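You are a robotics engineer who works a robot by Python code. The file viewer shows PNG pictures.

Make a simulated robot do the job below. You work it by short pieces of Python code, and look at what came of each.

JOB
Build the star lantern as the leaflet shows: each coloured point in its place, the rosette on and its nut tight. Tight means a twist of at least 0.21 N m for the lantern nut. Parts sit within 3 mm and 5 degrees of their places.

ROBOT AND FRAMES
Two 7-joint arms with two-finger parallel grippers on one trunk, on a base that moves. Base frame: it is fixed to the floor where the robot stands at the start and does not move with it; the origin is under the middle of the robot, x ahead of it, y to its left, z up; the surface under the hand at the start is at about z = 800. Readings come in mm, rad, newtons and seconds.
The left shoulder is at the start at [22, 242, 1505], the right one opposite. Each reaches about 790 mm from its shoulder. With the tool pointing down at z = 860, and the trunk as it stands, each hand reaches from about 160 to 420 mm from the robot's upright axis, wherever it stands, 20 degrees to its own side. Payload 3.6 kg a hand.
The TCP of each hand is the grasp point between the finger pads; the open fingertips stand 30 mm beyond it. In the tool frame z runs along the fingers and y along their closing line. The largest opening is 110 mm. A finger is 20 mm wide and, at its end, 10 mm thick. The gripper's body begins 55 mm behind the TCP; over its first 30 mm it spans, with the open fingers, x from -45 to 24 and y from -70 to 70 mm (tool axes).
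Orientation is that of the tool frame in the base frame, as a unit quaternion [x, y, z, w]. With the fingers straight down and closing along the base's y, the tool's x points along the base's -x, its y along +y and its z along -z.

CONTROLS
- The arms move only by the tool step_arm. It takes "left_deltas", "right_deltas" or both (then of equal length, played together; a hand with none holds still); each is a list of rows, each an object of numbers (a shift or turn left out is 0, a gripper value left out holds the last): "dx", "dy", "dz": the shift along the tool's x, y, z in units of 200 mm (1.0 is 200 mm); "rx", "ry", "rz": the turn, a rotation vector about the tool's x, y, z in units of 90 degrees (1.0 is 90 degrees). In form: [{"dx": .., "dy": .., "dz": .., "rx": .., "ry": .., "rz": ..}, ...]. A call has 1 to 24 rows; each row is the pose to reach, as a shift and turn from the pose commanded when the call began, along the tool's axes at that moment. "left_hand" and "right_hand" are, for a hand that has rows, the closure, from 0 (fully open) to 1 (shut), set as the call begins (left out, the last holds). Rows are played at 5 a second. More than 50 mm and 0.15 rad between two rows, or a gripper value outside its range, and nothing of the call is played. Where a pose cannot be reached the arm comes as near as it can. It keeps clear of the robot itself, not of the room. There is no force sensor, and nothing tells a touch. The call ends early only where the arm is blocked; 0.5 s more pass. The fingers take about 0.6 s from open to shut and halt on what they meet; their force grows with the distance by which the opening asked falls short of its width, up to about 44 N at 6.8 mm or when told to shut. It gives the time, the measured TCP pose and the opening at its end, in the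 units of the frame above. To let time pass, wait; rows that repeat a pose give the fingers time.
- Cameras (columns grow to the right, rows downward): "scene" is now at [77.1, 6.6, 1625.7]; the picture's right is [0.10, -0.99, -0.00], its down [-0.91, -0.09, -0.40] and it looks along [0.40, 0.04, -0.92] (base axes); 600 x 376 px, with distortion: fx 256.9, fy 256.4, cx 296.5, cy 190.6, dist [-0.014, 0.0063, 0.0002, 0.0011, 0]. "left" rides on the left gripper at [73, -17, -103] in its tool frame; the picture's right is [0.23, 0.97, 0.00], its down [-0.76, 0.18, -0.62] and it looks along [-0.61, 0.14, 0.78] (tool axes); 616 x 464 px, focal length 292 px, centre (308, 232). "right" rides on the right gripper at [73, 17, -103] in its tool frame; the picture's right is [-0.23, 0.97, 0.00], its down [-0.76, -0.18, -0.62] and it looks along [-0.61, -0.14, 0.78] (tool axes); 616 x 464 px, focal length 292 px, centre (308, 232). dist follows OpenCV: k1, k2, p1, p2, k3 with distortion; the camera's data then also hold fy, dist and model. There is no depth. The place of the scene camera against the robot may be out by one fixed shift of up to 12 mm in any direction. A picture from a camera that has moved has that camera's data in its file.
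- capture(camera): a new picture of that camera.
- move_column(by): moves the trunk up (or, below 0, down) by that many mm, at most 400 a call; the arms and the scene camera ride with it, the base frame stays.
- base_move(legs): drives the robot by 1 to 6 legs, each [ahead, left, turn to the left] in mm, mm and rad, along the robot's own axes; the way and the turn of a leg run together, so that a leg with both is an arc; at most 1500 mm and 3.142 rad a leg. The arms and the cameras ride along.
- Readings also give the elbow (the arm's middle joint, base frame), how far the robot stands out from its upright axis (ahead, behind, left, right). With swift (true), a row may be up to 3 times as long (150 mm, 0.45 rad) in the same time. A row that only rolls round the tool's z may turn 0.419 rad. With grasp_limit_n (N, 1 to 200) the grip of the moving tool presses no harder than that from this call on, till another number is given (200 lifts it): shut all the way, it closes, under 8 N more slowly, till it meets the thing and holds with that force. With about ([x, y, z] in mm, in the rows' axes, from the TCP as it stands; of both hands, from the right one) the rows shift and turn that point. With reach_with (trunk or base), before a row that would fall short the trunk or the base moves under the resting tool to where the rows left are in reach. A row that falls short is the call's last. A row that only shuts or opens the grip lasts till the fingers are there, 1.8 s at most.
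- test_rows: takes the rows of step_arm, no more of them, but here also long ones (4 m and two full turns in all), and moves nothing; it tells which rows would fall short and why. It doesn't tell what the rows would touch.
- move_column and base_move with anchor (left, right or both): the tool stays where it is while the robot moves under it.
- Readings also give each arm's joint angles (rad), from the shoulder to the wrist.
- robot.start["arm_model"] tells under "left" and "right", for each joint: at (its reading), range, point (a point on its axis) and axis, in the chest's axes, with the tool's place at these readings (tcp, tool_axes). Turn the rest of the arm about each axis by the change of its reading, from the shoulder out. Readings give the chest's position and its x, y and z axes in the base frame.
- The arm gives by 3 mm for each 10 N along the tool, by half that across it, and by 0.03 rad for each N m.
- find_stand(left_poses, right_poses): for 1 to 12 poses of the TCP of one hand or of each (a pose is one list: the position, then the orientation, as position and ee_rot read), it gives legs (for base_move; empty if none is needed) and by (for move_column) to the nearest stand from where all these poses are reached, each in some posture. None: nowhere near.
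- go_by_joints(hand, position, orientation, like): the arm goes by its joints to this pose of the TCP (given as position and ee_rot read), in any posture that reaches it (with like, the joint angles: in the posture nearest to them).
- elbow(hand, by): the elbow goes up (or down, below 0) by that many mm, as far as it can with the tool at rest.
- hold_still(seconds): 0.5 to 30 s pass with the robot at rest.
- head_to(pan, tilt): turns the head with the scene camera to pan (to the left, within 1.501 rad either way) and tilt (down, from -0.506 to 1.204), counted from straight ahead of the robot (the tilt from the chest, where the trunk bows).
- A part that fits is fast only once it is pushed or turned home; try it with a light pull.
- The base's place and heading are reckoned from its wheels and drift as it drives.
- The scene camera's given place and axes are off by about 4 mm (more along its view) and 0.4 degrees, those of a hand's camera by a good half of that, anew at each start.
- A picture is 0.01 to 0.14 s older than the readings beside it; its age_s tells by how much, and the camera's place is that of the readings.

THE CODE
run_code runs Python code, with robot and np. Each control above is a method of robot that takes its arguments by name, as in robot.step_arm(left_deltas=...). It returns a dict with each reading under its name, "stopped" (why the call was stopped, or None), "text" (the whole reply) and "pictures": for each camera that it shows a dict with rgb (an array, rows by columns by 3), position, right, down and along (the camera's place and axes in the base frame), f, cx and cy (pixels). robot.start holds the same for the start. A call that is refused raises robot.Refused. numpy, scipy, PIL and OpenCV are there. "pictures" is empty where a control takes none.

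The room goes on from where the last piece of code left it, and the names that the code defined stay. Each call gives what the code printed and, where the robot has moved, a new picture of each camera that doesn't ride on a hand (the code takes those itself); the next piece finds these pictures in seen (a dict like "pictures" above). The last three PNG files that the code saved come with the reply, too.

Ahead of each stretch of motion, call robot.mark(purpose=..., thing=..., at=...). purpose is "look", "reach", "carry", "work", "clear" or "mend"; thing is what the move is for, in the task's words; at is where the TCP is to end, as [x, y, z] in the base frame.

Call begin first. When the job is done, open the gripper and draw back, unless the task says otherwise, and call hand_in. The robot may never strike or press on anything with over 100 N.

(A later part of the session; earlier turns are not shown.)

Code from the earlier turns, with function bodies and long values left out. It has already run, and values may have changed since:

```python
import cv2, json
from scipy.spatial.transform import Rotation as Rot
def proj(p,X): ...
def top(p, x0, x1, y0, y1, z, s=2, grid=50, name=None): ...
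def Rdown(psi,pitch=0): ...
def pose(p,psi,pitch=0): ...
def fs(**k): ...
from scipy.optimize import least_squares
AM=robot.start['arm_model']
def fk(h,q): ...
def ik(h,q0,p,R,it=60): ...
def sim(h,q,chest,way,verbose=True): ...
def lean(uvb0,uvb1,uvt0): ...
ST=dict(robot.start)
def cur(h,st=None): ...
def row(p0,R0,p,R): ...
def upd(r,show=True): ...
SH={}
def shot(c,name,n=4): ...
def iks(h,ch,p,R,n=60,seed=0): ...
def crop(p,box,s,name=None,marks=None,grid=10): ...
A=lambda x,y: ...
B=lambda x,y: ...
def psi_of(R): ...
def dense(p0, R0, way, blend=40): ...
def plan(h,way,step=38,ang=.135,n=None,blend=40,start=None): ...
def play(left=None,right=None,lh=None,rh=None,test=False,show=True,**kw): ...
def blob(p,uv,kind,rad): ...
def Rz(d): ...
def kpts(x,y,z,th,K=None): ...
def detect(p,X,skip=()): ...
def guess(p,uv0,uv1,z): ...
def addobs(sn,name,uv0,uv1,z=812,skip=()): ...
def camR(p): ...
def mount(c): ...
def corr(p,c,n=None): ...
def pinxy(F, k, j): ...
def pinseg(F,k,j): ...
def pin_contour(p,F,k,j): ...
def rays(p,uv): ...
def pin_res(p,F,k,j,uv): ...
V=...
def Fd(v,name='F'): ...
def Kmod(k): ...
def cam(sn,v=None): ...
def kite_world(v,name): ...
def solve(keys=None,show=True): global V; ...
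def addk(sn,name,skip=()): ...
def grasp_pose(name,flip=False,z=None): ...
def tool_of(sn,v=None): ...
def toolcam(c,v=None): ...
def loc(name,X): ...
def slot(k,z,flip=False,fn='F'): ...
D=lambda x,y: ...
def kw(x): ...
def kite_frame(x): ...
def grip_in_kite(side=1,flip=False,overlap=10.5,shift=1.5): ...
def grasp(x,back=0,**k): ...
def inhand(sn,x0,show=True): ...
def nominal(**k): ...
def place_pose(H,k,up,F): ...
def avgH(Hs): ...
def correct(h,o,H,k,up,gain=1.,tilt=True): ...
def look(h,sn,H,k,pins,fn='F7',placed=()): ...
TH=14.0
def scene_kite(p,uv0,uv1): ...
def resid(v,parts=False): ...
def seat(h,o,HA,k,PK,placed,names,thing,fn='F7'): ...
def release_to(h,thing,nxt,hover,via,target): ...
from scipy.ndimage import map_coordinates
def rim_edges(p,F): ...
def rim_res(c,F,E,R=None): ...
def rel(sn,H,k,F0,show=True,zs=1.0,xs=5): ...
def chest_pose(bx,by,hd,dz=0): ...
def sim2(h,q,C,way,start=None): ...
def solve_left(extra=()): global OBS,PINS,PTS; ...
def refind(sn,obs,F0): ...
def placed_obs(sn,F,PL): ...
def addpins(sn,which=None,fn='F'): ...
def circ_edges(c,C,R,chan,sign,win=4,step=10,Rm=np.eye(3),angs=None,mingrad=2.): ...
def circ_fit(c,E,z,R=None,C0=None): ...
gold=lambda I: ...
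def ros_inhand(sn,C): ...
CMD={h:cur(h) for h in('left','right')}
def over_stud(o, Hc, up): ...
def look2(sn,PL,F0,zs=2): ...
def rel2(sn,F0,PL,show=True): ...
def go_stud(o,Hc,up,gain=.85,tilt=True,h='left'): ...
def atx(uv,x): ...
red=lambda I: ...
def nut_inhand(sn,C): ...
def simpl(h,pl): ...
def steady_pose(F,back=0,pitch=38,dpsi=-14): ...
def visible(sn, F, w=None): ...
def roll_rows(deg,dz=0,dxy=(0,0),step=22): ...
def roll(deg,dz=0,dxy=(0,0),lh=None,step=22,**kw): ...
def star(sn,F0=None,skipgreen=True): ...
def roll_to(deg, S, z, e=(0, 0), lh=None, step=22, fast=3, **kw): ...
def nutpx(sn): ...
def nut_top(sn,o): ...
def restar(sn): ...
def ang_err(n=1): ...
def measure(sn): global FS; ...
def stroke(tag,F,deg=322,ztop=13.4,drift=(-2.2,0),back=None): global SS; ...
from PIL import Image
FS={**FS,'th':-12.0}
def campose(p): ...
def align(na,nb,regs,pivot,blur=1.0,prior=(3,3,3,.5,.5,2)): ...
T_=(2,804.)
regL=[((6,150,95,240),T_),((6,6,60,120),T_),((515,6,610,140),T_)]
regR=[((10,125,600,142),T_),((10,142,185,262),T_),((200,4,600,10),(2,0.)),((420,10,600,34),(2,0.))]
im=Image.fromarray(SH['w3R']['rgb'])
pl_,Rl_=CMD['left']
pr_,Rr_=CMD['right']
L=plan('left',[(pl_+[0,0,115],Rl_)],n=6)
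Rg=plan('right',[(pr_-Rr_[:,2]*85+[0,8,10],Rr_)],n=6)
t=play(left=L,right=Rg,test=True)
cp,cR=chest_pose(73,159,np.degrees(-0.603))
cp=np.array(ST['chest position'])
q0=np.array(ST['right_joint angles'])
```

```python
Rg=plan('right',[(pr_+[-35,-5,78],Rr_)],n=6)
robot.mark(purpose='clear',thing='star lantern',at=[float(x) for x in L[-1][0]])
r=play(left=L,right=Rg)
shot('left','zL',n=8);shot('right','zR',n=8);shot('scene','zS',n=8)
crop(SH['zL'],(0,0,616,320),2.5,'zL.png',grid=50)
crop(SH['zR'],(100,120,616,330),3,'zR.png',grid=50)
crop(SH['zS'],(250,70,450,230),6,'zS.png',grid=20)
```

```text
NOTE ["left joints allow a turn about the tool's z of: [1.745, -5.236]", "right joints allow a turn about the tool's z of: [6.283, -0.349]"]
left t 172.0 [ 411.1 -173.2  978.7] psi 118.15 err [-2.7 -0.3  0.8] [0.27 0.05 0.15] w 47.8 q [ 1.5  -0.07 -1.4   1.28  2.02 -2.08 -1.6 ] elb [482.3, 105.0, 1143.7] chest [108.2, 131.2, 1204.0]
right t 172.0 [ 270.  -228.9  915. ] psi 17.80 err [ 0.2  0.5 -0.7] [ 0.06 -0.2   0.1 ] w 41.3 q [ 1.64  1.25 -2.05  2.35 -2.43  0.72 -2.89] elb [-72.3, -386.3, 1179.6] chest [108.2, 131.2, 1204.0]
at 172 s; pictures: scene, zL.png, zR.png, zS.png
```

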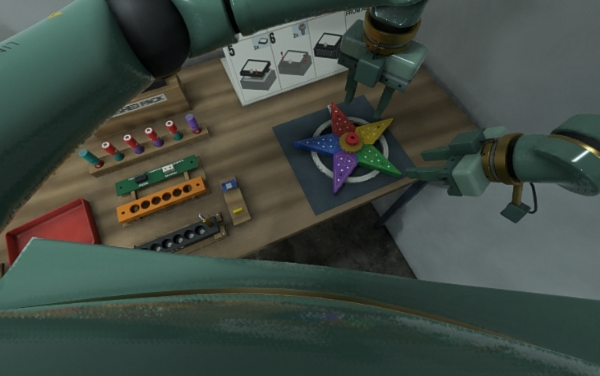

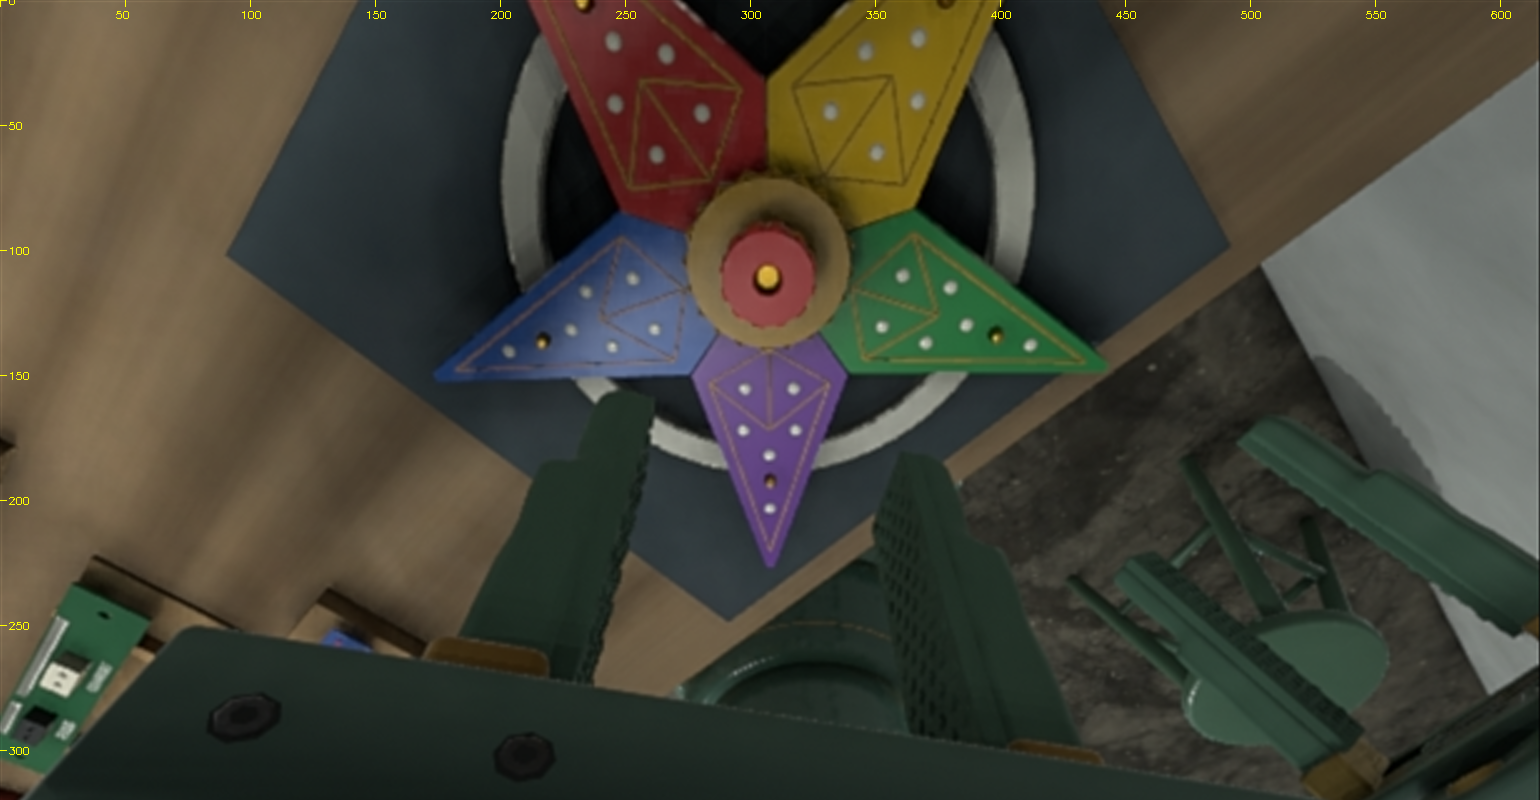

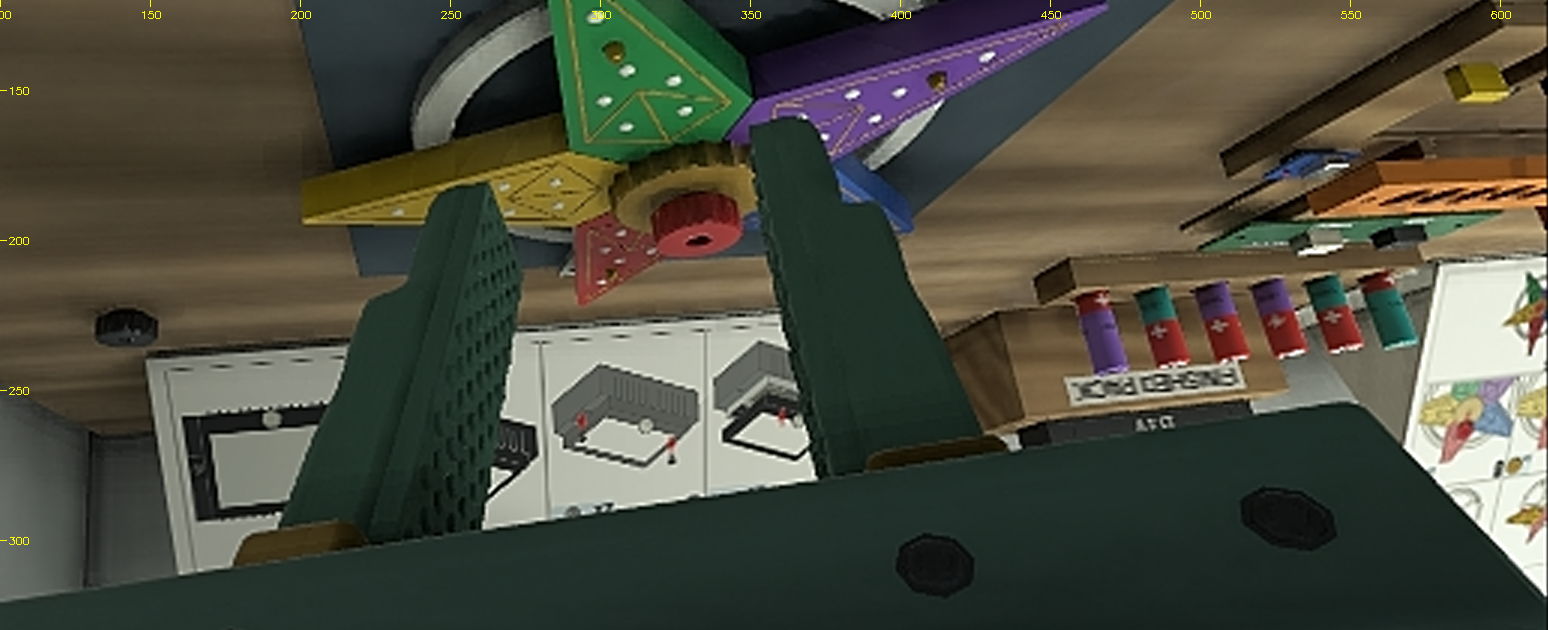

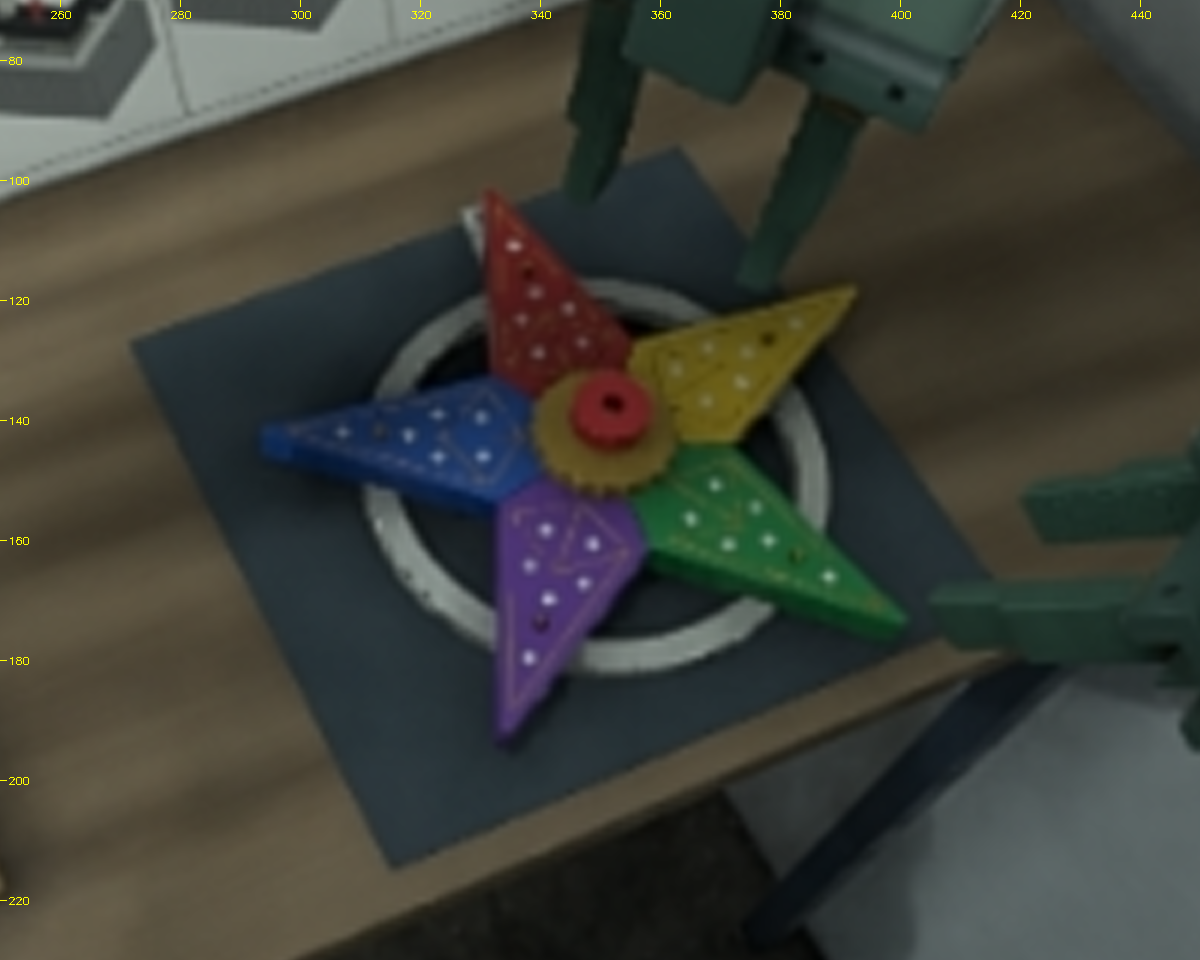

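```python
for n in ('FR','F29','FC','FN','Fr','Fd','FB'):
    v=globals()[n]
    if isinstance(v,dict) and 'x' in v: print(n,np.round([v['x'],v['y'],v['th']],1))
F0=refind('zL',[(4,7,(203.5,140.3)),(3,7,(307.5,203.3)),(2,7,(411.8,138))],FS)
Fz={**FS,'x':F0[0],'y':F0[1],'th':F0[2]}
oz=rel2('zL',Fz,[(k,(2,3,4,5,6,7)) for k in range(5)])
F=oz['F'];print(np.round([F['x'],F['y'],F['z'],F['th']],1))
p=SH['zL'];c=corr(p,V['left']);K=Kmod(V['K'])
def model(k,x):return kpts(*(np.array(pinxy(F,k,0))+x[:2]),F['z']+TH,F['th']-72*k+x[2],K)
for k,d in p['placed'].items():
    ii=list(d);s=least_squares(lambda x:(proj(c,model(k,x)[ii])-np.array([d[i] for i in ii])).ravel(),np.zeros(3))
    print(k,len(ii),'dx,dy,dth',s.x.round(2),'rms px',np.sqrt((s.fun**2).mean()).round(2))
crop(SH['zR'],(290,150,380,220),12,'zRn.png')
print(list(SH)[:25])
```

```text
FR [ 409.8 -165.9   -4. ]
F29 [ 413.4 -164.4   -4.3]
FN [ 415.3 -160.3   -3.5]
Fr [ 409.7 -165.2   -4.1]
FB [ 411.1 -162.7   -4.3]
[ 418.26401706 -175.70937067  -12.06404475] [-0.2  0.   0.4 -0.4 -0.2  0.2]
zL n 0 frame shift [0. 0. 0. 0. 0. 0.] rms 0.0 tool-cmd [-0.45  0.03  1.34]
[ 418.3 -175.7  814.6  -12.1]
['r0', 'l0', 'r1', 'l1', 'l2', 'r2', 's2', 'r3', 'r4', 'r5', 'r6', 'r7', 's7', 'r8', 'r9', 'r10', 'r11', 'r12', 'r13', 'r14', 'r15', 'r16', 'r17', 'r18', 'r19']
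at 172 s; pictures: a.png, zRn.png
```

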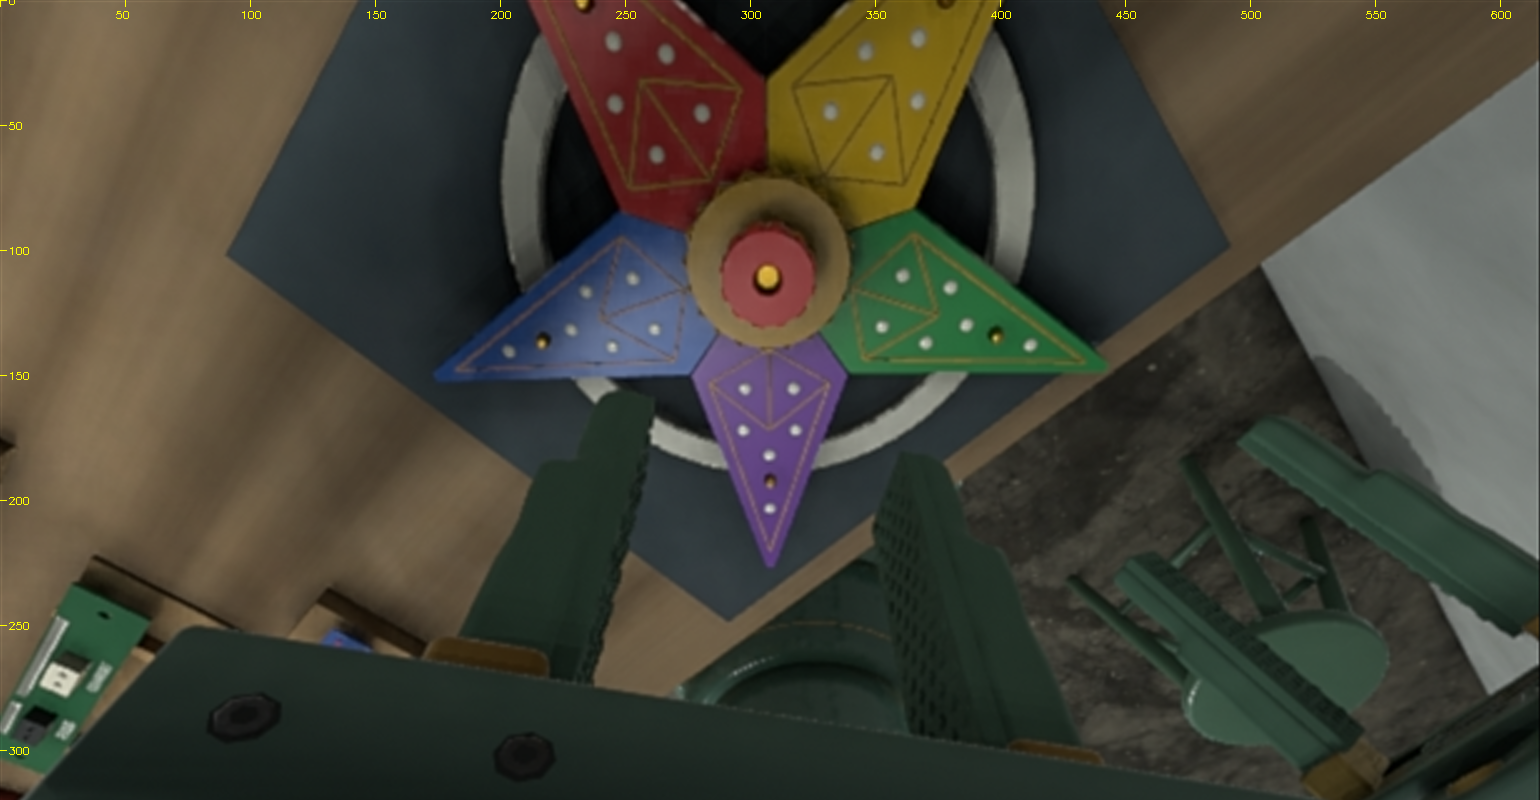

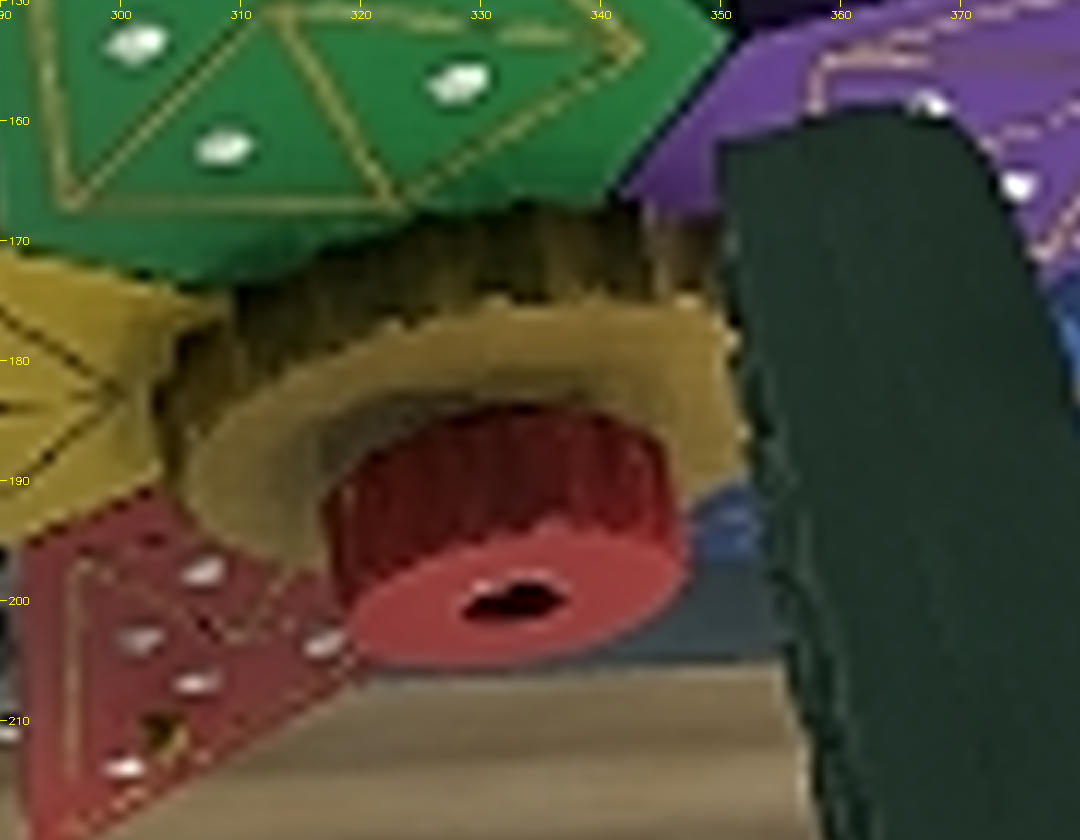

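```python
I=p['rgb'].astype(float).min(2);obs={}
for k in range(5):
    U=proj(c,model(k,np.zeros(3)));d={}
    for i in range(2,8):
        u,v=U[i]
        if not(6<u<610 and 6<v<300):continue
        for it in range(2):
            x0,y0=int(round(u)),int(round(v));W=I[y0-4:y0+5,x0-4:x0+5];w=np.clip(W-(np.median(W)+W.max())/2,0,None)
            yy,xx=np.mgrid[y0-4:y0+5,x0-4:x0+5];u,v=(w*xx).sum()/w.sum(),(w*yy).sum()/w.sum()
        d[i]=np.array([u,v])
    obs[k]=d
def allres(x):
    global F
    F={**Fz,'x':Fz['x']+x[0],'y':Fz['y']+x[1],'z':Fz['z']+x[2],'th':Fz['th']+x[3]}
    return np.concatenate([(proj(c,model(k,np.zeros(3))[list(d)])-np.array(list(d.values()))).ravel() for k,d in obs.items()])
s=least_squares(allres,np.zeros(4));allres(s.x);print('frame',np.round([F['x'],F['y'],F['z'],F['th']],1),'rms px',np.sqrt((s.fun**2).mean()).round(2))
for k,d in obs.items():
    ii=list(d);s=least_squares(lambda x:(proj(c,model(k,x)[ii])-np.array([d[i] for i in ii])).ravel(),np.zeros(3))
    print(['red','yellow','green','purple','blue'][k],len(ii),'dx,dy,dth',s.x.round(2),'rms px',np.sqrt((s.fun**2).mean()).round(2))
crop(p,(150,0,470,240),4,'zLm.png',[u for d in obs.values() for u in d.values()],grid=50)
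```

```text
frame [ 417.8 -175.3  814.3  -12.1] rms px 0.2
red 5 dx,dy,dth [-0.11 -0.21  0.27] rms px 0.11
yellow 5 dx,dy,dth [ 0.13 -0.01 -0.37] rms px 0.07
green 6 dx,dy,dth [0.03 0.38 0.74] rms px 0.09
purple 6 dx,dy,dth [-0.19  0.06 -0.33] rms px 0.09
blue 6 dx,dy,dth [-0.15  0.14 -0.23] rms px 0.04
at 172 s; pictures: zLm.png
```

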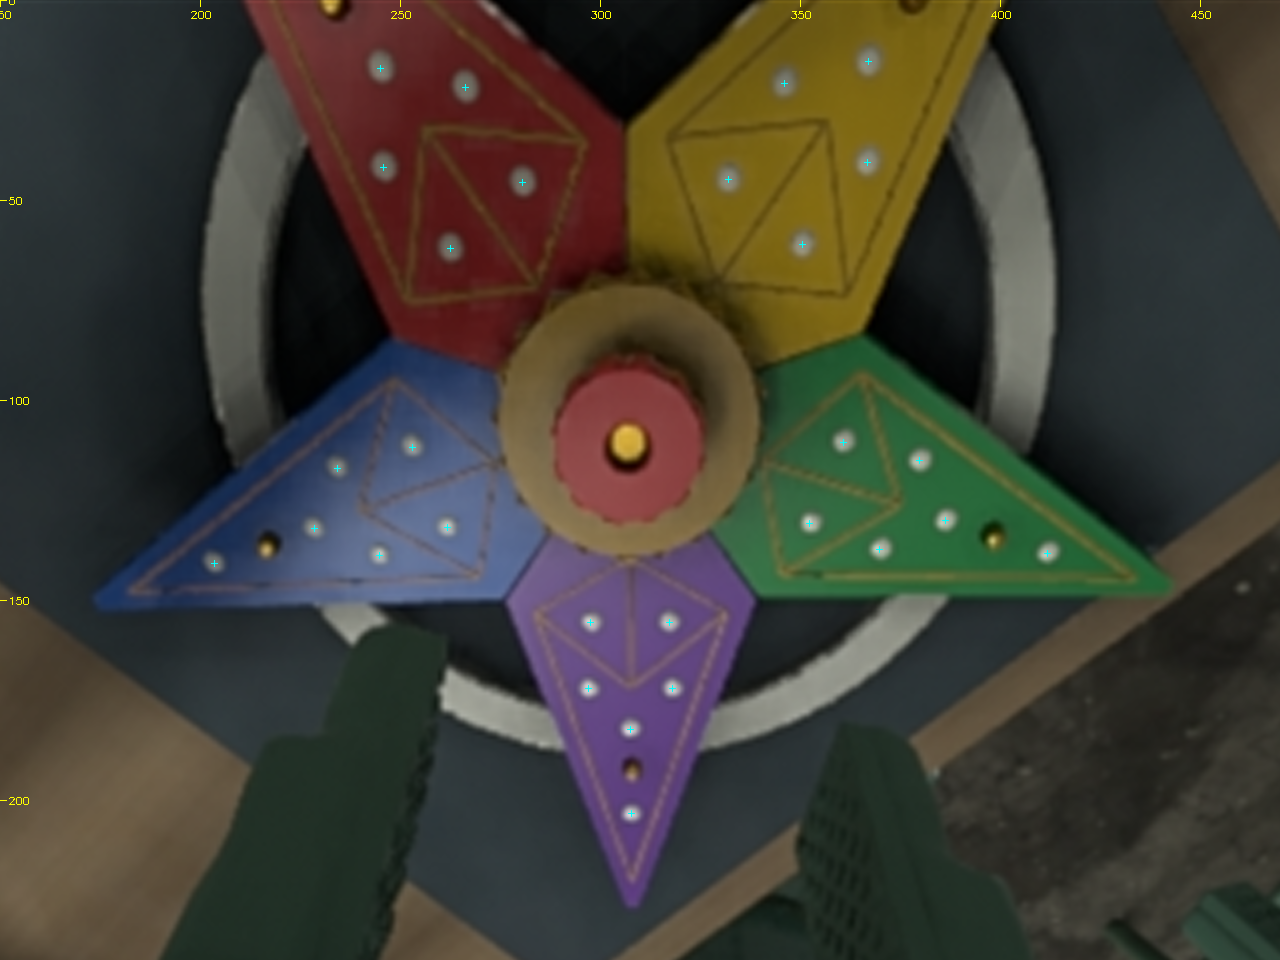

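Request:
hand_in()

```text
Handed in.
```

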